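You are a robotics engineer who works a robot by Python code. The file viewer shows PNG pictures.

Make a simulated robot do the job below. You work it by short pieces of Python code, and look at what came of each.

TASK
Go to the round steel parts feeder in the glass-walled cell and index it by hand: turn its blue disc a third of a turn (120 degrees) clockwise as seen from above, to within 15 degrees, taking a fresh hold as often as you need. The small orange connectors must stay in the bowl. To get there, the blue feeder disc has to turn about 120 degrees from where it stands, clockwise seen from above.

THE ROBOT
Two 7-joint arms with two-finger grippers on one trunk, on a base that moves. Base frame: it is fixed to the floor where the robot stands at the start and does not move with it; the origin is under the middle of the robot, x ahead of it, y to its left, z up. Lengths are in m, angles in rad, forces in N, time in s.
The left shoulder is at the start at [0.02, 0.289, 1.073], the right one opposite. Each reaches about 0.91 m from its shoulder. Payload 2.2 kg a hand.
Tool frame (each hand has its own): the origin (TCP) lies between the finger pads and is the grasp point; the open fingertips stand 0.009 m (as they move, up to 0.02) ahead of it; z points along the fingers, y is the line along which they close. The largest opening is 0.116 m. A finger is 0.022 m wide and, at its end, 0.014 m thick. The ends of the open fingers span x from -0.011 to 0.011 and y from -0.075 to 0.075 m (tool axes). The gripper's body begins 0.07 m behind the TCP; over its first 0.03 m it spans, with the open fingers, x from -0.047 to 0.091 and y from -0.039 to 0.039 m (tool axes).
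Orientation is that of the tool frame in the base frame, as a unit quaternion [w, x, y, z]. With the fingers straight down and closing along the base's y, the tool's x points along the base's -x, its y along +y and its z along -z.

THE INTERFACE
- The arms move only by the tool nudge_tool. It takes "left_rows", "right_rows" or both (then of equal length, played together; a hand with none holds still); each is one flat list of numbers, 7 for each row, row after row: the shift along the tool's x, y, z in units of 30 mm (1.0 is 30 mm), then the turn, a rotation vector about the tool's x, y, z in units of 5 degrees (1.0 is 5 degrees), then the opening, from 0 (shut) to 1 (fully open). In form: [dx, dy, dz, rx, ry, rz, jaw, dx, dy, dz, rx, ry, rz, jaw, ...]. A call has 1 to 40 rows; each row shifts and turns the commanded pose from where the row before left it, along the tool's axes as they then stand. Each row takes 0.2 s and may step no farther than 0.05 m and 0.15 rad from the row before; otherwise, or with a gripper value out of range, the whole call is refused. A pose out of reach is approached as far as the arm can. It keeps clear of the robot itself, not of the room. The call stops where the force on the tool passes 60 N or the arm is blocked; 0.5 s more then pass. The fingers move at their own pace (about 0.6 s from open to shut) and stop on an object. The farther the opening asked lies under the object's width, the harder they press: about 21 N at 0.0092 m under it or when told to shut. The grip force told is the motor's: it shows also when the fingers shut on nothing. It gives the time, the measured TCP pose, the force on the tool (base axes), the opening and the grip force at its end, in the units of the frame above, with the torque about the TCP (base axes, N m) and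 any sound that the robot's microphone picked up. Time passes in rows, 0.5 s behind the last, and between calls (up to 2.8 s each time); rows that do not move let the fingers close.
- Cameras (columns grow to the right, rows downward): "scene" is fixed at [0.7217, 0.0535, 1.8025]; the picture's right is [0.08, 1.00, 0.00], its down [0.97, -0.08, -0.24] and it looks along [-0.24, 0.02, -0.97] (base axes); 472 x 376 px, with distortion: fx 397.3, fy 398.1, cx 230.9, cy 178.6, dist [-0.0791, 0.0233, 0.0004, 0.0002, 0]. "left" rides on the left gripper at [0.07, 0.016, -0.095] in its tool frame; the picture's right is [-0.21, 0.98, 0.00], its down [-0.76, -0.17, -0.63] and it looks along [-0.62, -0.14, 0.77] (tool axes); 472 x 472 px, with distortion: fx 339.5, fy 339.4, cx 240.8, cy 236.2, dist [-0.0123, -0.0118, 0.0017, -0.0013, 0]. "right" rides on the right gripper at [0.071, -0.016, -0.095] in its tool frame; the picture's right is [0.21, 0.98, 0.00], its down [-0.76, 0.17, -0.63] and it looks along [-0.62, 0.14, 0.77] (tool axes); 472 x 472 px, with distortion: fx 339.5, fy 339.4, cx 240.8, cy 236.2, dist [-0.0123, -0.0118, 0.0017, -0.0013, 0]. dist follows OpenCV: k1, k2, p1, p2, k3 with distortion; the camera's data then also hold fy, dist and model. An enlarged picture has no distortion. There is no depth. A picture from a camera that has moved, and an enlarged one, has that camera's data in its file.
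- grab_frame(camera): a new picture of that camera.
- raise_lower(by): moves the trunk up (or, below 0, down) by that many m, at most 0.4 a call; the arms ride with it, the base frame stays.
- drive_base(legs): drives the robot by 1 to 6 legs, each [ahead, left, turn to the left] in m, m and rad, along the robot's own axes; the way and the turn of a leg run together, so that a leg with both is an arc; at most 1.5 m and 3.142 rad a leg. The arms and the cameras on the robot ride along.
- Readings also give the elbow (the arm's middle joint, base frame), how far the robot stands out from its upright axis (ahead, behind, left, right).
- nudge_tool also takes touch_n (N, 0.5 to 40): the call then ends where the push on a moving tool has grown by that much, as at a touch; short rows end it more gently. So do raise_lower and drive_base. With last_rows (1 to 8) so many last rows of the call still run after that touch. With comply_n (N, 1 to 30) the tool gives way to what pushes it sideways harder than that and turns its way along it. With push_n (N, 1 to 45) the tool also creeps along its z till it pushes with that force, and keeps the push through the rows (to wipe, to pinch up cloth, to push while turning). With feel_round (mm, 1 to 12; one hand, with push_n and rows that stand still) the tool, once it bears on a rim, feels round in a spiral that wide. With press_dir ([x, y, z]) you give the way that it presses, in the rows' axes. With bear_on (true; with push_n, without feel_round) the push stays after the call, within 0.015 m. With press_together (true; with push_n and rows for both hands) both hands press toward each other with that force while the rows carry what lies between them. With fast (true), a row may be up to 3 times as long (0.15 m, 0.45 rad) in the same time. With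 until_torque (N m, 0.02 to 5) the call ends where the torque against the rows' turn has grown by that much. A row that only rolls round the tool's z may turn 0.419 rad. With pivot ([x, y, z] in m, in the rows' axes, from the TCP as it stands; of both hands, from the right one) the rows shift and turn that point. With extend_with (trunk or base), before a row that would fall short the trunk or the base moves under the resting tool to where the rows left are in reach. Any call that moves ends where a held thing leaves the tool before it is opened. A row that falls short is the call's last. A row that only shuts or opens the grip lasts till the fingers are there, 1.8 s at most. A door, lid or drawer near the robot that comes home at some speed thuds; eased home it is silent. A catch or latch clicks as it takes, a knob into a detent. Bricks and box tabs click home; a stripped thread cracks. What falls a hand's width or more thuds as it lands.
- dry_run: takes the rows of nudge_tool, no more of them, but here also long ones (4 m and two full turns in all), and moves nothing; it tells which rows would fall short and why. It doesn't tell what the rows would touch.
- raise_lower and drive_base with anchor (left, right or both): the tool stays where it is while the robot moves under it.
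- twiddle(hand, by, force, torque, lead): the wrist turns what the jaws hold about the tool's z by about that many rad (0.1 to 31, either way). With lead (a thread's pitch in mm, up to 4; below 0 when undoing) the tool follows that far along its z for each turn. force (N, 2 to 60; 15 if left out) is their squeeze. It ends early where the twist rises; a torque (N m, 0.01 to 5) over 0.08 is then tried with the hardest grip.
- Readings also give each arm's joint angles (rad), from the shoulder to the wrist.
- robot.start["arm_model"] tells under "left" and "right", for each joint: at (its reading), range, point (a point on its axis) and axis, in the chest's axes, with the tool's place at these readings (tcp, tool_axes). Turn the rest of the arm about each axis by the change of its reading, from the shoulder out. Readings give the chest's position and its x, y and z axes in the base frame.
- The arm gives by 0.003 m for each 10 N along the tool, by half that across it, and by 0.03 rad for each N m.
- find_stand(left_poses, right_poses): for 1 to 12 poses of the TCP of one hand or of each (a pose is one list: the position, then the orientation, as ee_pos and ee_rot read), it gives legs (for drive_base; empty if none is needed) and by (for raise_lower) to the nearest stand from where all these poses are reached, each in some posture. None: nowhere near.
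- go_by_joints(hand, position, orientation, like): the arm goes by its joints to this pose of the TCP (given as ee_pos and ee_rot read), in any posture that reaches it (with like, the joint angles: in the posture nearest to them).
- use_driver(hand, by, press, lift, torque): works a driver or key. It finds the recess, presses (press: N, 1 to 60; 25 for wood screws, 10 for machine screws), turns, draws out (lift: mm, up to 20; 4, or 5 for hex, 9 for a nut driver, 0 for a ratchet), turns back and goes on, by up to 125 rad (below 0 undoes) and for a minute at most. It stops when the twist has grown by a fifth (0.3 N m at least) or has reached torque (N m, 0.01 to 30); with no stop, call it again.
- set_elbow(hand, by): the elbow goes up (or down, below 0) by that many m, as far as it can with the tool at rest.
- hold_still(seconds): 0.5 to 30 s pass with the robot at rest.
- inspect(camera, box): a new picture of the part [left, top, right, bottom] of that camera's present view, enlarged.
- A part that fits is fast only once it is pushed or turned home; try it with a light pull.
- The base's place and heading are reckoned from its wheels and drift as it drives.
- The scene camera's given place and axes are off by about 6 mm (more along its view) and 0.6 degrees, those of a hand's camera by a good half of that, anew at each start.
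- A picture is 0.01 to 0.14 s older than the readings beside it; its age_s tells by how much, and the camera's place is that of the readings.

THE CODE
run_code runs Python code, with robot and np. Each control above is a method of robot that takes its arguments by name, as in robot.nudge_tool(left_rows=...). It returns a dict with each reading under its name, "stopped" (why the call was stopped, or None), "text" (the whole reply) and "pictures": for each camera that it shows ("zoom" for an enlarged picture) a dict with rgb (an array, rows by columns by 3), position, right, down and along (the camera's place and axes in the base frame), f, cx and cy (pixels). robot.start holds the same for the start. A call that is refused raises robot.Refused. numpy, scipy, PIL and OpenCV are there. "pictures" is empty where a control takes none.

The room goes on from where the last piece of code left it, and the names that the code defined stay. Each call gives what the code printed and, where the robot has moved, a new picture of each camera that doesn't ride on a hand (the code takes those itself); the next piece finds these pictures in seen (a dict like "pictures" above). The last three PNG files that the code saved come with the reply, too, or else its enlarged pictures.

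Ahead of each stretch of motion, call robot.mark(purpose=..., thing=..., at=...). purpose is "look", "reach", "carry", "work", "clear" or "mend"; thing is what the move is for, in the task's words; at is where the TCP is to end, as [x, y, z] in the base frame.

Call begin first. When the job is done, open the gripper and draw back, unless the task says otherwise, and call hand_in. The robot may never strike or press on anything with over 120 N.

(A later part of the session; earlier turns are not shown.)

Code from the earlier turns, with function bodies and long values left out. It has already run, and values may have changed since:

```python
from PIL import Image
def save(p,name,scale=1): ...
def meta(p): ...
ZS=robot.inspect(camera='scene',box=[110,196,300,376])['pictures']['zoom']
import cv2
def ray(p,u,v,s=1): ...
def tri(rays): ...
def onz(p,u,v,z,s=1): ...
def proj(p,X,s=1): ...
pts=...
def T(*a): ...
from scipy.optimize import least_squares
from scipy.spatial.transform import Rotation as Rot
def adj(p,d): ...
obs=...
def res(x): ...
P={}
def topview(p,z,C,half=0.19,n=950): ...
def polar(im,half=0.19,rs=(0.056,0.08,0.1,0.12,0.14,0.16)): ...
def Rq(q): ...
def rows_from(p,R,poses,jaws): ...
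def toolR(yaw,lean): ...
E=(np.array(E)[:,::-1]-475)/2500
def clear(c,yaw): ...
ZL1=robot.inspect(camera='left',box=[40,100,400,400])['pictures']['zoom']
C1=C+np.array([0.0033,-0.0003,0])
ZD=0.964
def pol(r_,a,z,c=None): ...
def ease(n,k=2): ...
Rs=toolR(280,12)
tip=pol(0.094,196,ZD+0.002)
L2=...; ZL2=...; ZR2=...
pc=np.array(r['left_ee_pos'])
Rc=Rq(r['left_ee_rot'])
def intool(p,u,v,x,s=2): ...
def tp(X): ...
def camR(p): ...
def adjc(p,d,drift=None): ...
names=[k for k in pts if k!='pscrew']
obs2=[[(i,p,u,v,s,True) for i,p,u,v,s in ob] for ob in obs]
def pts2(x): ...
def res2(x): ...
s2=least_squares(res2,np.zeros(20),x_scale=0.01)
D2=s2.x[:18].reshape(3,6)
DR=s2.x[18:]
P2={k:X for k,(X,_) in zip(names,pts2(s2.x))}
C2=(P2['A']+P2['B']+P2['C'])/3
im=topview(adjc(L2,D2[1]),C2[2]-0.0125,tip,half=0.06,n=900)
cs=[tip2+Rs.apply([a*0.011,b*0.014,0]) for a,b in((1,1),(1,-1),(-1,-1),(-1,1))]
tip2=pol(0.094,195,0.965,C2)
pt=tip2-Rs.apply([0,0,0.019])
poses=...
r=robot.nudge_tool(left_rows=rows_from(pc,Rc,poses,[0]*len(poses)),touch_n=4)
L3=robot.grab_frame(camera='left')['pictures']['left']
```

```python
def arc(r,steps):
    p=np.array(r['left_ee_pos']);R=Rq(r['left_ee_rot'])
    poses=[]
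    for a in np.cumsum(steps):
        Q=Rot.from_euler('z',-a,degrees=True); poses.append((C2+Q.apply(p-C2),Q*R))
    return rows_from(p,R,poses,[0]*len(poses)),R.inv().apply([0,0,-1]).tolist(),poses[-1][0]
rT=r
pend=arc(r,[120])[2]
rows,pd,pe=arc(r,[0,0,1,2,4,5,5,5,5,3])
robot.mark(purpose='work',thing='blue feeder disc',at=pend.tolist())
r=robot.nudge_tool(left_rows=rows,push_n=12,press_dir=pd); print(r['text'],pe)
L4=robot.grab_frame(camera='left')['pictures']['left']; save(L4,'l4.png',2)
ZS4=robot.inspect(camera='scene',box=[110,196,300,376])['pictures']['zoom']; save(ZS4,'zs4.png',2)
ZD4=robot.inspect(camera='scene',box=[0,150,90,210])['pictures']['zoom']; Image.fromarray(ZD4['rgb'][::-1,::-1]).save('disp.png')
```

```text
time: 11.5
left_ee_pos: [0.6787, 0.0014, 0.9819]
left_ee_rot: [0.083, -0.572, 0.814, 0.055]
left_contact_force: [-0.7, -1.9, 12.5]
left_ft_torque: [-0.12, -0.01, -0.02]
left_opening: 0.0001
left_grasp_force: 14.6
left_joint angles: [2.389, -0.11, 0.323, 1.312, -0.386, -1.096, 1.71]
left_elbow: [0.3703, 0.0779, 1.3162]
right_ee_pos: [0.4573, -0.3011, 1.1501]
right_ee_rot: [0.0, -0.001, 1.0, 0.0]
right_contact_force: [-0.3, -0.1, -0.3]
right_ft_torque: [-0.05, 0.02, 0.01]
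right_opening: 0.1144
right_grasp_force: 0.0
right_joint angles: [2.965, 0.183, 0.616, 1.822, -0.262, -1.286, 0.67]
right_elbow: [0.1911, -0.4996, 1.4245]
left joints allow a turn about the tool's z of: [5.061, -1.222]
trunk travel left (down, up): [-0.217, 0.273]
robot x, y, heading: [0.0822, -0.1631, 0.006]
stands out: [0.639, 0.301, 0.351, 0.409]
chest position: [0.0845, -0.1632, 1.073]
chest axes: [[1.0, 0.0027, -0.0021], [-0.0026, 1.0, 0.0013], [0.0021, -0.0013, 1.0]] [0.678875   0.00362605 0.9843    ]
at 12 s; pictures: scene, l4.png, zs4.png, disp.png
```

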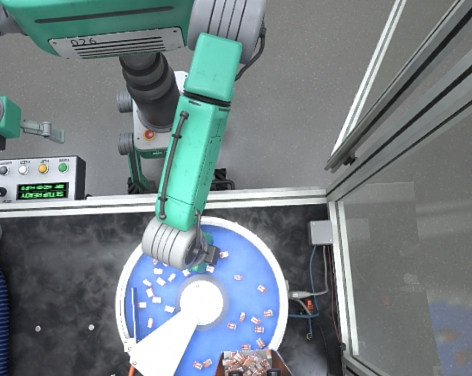

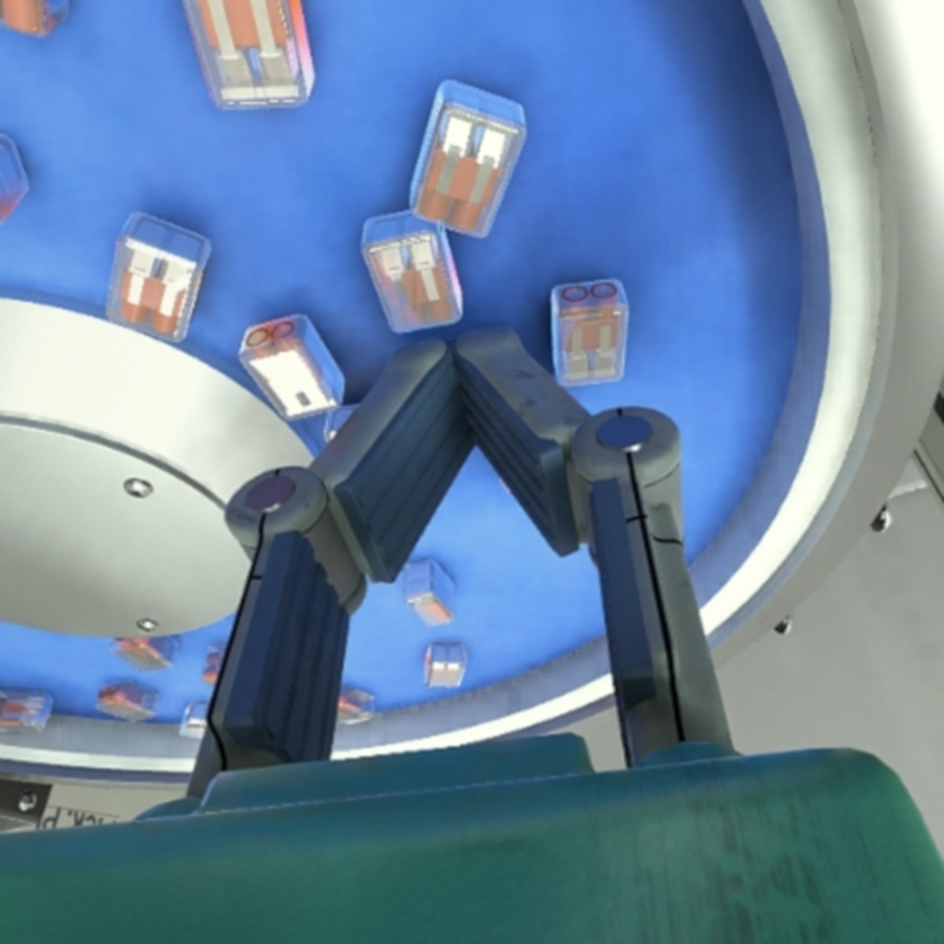

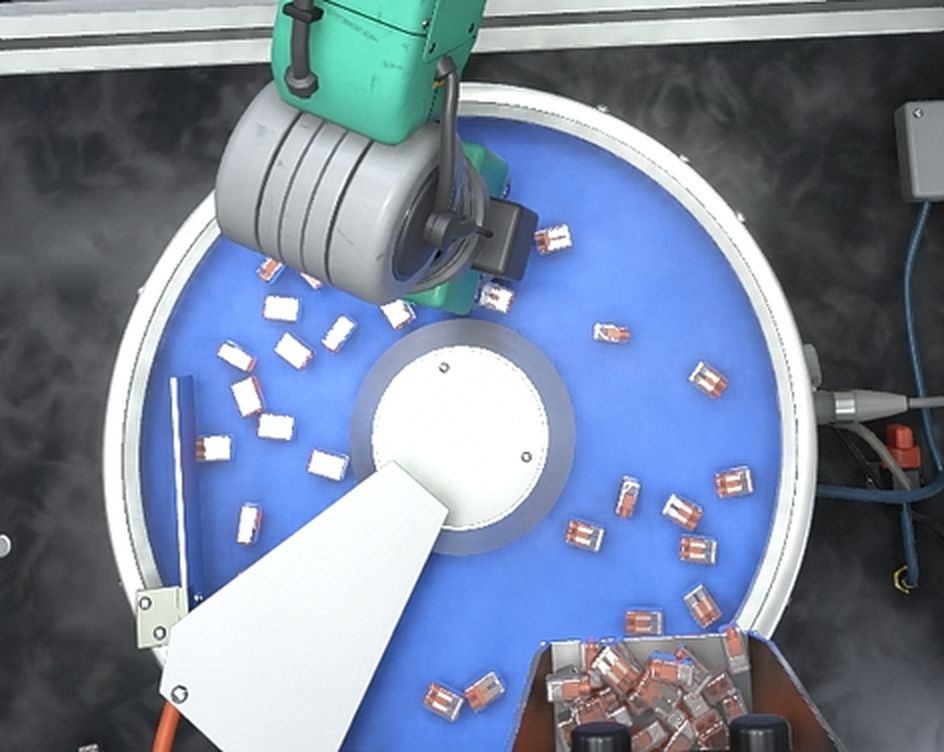

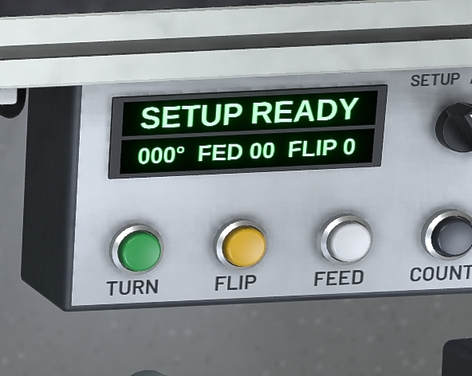

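```python
def sc(p): return adjc(p,D2[0],DR)
def ang(p,a,b,z):
    d=onz(sc(p),*b,z,2)-onz(sc(p),*a,z,2); return np.degrees(np.arctan2(d[1],d[0]))
a0=ang(ZS,(414,384),(527,421),C2[2]); print('hub',ang(ZS4,(444,367),(526,457),C2[2])-a0)
print('conn',ang(ZS4,(707,379),(584,535),0.97)-ang(ZS,(652,267),(615,461),0.97))
Q=Rot.from_euler('z',-91,degrees=True)
for uv in((537,212),(528,280),(470,313),(518,203),(502,276)):
    for z in(1.07,1.12):
        X=onz(sc(ZS4),*uv,z,2); print(uv,z,(C2+Q.apply(X-C2)).round(3))
print('hopper',onz(sc(ZS),543,642,1.073,2).round(3),onz(sc(ZS),735,627,1.078,2).round(3))
rows,pd,pe=arc(r,[2,4]+[5]*16+[3,2])
print(robot.dry_run(left_rows=rows)['text'],pe)
```

```text
hub -28.680007630783763
conn -28.3019402668771
(537, 212) 1.07 [0.821 0.082 1.07 ]
(537, 212) 1.12 [0.822 0.078 1.12 ]
(528, 280) 1.07 [0.814 0.053 1.07 ]
(528, 280) 1.12 [0.816 0.051 1.12 ]
(470, 313) 1.07 [0.787 0.041 1.07 ]
(470, 313) 1.12 [0.79 0.04 1.12]
(518, 203) 1.07 [0.813 0.087 1.07 ]
(518, 203) 1.12 [0.815 0.083 1.12 ]
(502, 276) 1.07 [0.802 0.056 1.07 ]
(502, 276) 1.12 [0.805 0.054 1.12 ]
hopper [0.851 0.021 1.073] [0.851 0.102 1.078]
every row is in reach [0.78814572 0.0755479  0.9819    ]
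at 12 s; pictures: scene
```

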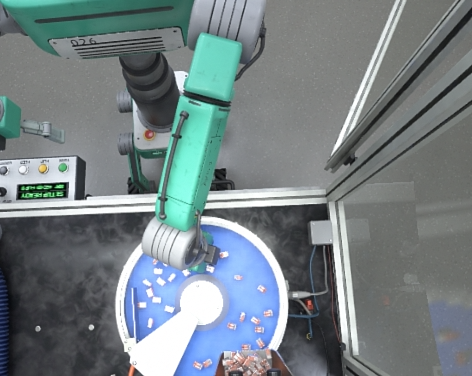

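```python
rows,pd,_=arc(rT,[2,4]+[5]*16+[3.5,2])
r=robot.nudge_tool(left_rows=rows,push_n=12,press_dir=pd); print(r['text'])
L5=robot.grab_frame(camera='left')['pictures']['left']; save(L5,'l5.png',2)
ZS5=robot.inspect(camera='scene',box=[110,196,300,376])['pictures']['zoom']; save(ZS5,'zs5.png',2)
```

```text
time: 15.9
left_ee_pos: [0.7911, 0.077, 0.9819]
left_ee_rot: [0.099, 0.184, 0.978, -0.016]
left_contact_force: [-0.5, 2.2, 11.0]
left_ft_torque: [0.07, 0.04, -0.07]
left_opening: 0.0001
left_grasp_force: 14.2
left_joint angles: [2.086, 0.209, 0.646, 0.894, -0.661, -1.173, -0.035]
left_elbow: [0.4243, 0.1827, 1.229]
right_ee_pos: [0.4586, -0.2995, 1.1501]
right_ee_rot: [-0.001, -0.002, 1.0, 0.001]
right_contact_force: [0.3, -0.1, 0.4]
right_ft_torque: [-0.02, 0.03, 0.03]
right_opening: 0.1144
right_grasp_force: 0.0
right_joint angles: [2.967, 0.183, 0.616, 1.824, -0.262, -1.286, 0.67]
right_elbow: [0.1878, -0.4995, 1.4275]
left joints allow a turn about the tool's z of: [3.142, -3.491]
trunk travel left (down, up): [-0.217, 0.273]
robot x, y, heading: [0.0823, -0.1631, 0.006]
stands out: [0.743, 0.301, 0.426, 0.407]
chest position: [0.084, -0.1617, 1.0733]
chest axes: [[1.0, 0.0028, -0.0024], [-0.0028, 1.0, -0.0002], [0.0024, 0.0002, 1.0]]
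at 16 s; pictures: scene, l5.png, zs5.png
```

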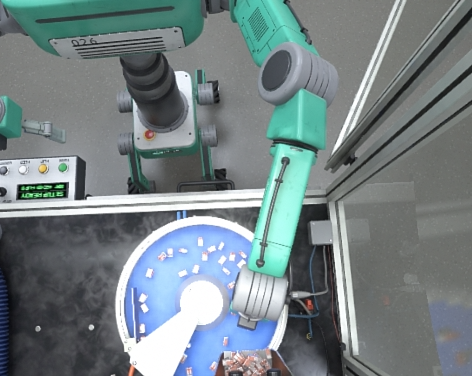

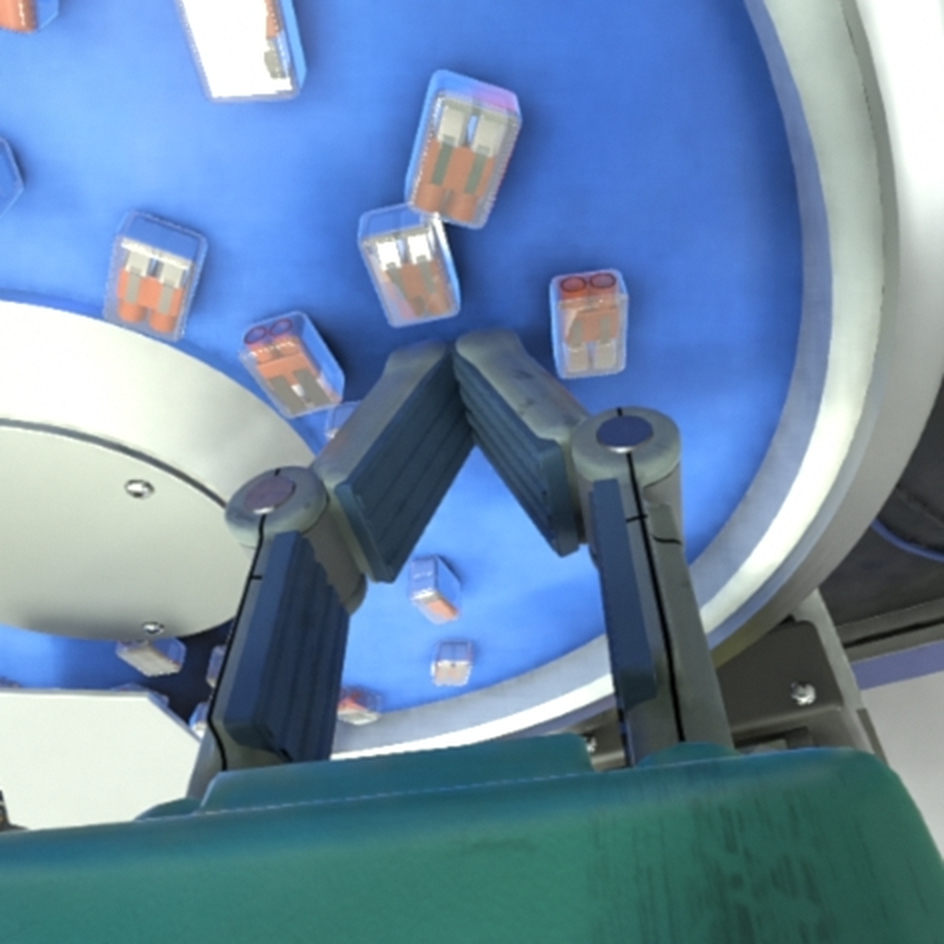

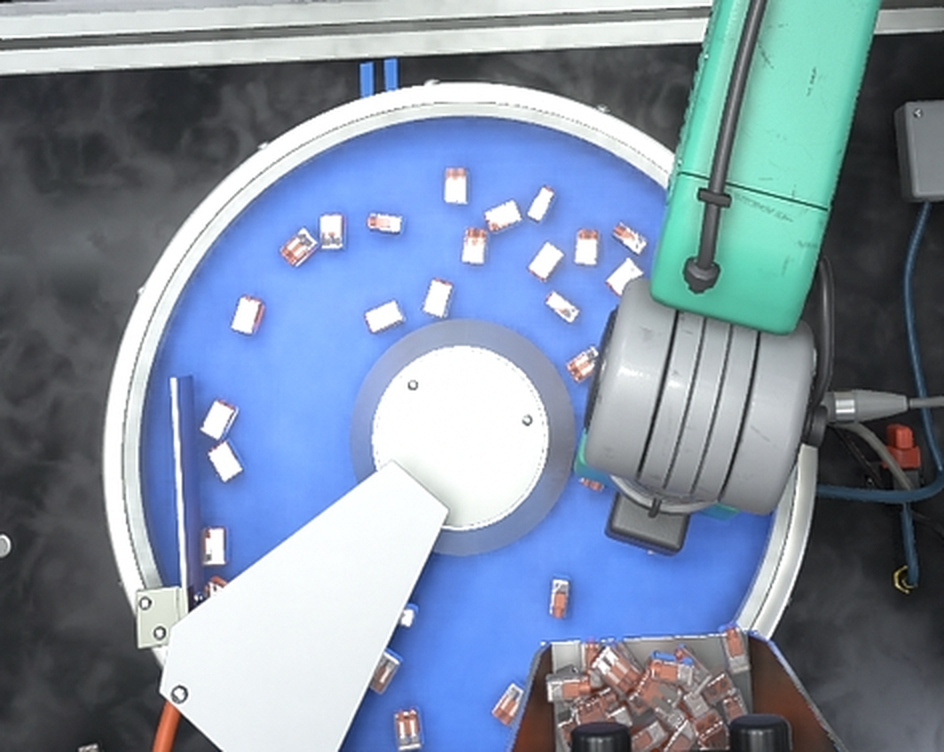

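```python
p=np.array(r['left_ee_pos']);R=Rq(r['left_ee_rot'])
pe=np.array([0.60,0.04,1.19]);Re=toolR(180,0)
p1=p+[0,0,0.025]; ctrl=p1+[-0.01,0,0.12]
dv=(R.inv()*Re).as_rotvec()
w=np.array([.7,1,1,1,1,1,1,.9,.65,.3]);ss=np.cumsum(w)/w.sum()
poses=[(p+[0,0,0.009],R),(p1,R)]+[((1-s)**2*p1+2*s*(1-s)*ctrl+s*s*pe,R*Rot.from_rotvec(dv*s*s)) for s in ss]
jaws=[0,0,0,0,.2,.4,.6,.8,1,1,1,1]
rows=rows_from(p,R,poses,jaws)
d=robot.dry_run(left_rows=rows); print(d['text'])
if 'every row' in d['text']:
    robot.mark(purpose='clear',thing='blue feeder disc',at=pe.tolist())
    r=robot.nudge_tool(left_rows=rows); print(r['text'])
    ZS6=robot.inspect(camera='scene',box=[110,196,300,376])['pictures']['zoom']; save(ZS6,'zs6.png',2)
    ZL6=robot.inspect(camera='left',box=[40,80,400,400])['pictures']['zoom']; save(ZL6,'zl6.png',2)
    R6=robot.grab_frame(camera='right')['pictures']['right']; save(R6,'r6.png',2)
```

```text
every row is in reach
time: 19.5
left_ee_pos: [0.5987, 0.0384, 1.1839]
left_ee_rot: [-0.002, 0.002, 1.0, -0.002]
left_contact_force: [-0.7, -0.1, -0.5]
left_ft_torque: [0.04, -0.02, 0.0]
left_opening: 0.1144
left_grasp_force: 0.1
left_joint angles: [2.639, 0.23, 0.634, 1.297, -0.459, -1.541, 0.511]
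left_elbow: [0.2935, 0.1914, 1.3731]
right_ee_pos: [0.4597, -0.2981, 1.1503]
right_ee_rot: [-0.001, -0.002, 1.0, 0.001]
right_contact_force: [-0.4, 0.3, -0.5]
right_ft_torque: [-0.04, -0.01, 0.05]
right_opening: 0.1144
right_grasp_force: 0.0
right_joint angles: [2.967, 0.183, 0.616, 1.822, -0.262, -1.288, 0.67]
right_elbow: [0.1897, -0.4977, 1.4239]
left joints allow a turn about the tool's z of: [3.84, -2.967]
trunk travel left (down, up): [-0.217, 0.273]
robot x, y, heading: [0.0822, -0.1631, 0.006]
stands out: [0.572, 0.301, 0.435, 0.407]
chest position: [0.0848, -0.1624, 1.072]
chest axes: [[1.0, 0.0027, -0.0033], [-0.0027, 1.0, -0.0003], [0.0033, 0.0004, 1.0]]
at 19 s; pictures: scene, zs6.png, zl6.png, r6.png
```

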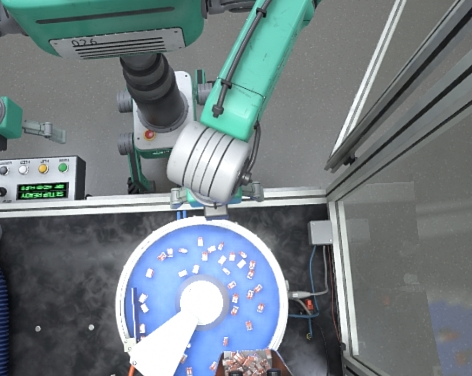

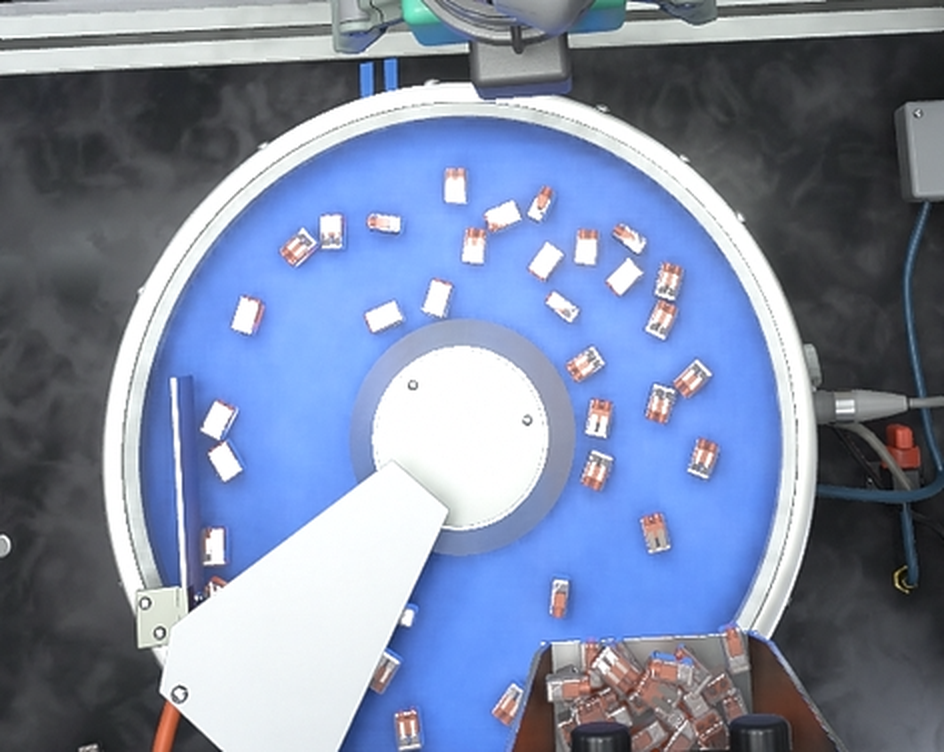

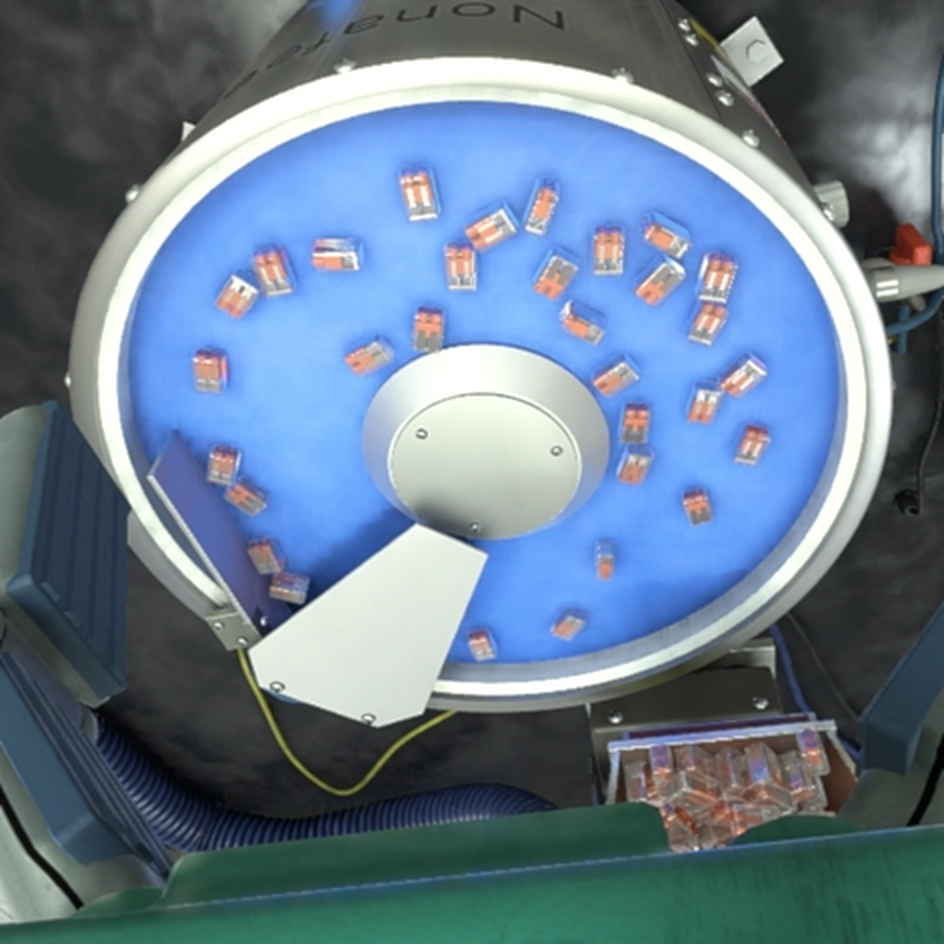

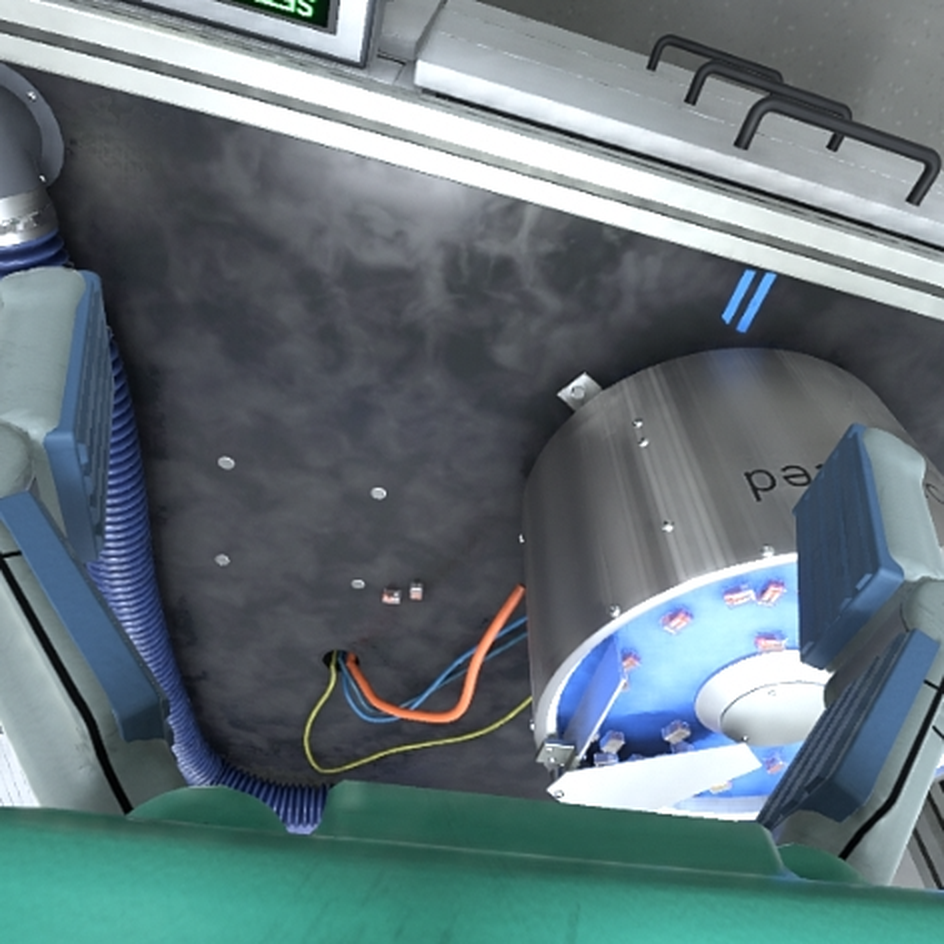

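```python
pairs=[((372,211),(703,458)),((454,219),(654,533)),((547,273),(560,598)),((308,256),(693,378)),((345,272),(660,402)),((428,298),(597,470)),((236,322),(669,281)),((272,446),(545,261)),((290,521),(474,246))]
A=np.array([onz(sc(ZS),*a,0.97,2)[:2] for a,b in pairs]);B=np.array([onz(sc(ZS6),*b,0.97,2)[:2] for a,b in pairs])
a=(A-A.mean(0))@[1,1j];b=(B-B.mean(0))@[1,1j];th=np.angle((b*a.conj()).sum())
print(np.degrees(th),np.abs(b-a*np.exp(1j*th)).round(4))
print('hub',ang(ZS6,(413,385),(527,420),C2[2])-a0-120)
```

```text
-118.74160421328975 [0.0002 0.0008 0.0007 0.0006 0.0009 0.0003 0.0007 0.0002 0.0004]
hub -118.98085722212956
at 19 s; pictures: none, as the robot has not moved
```

Request:
hand_in()

```text
Handed in.
```

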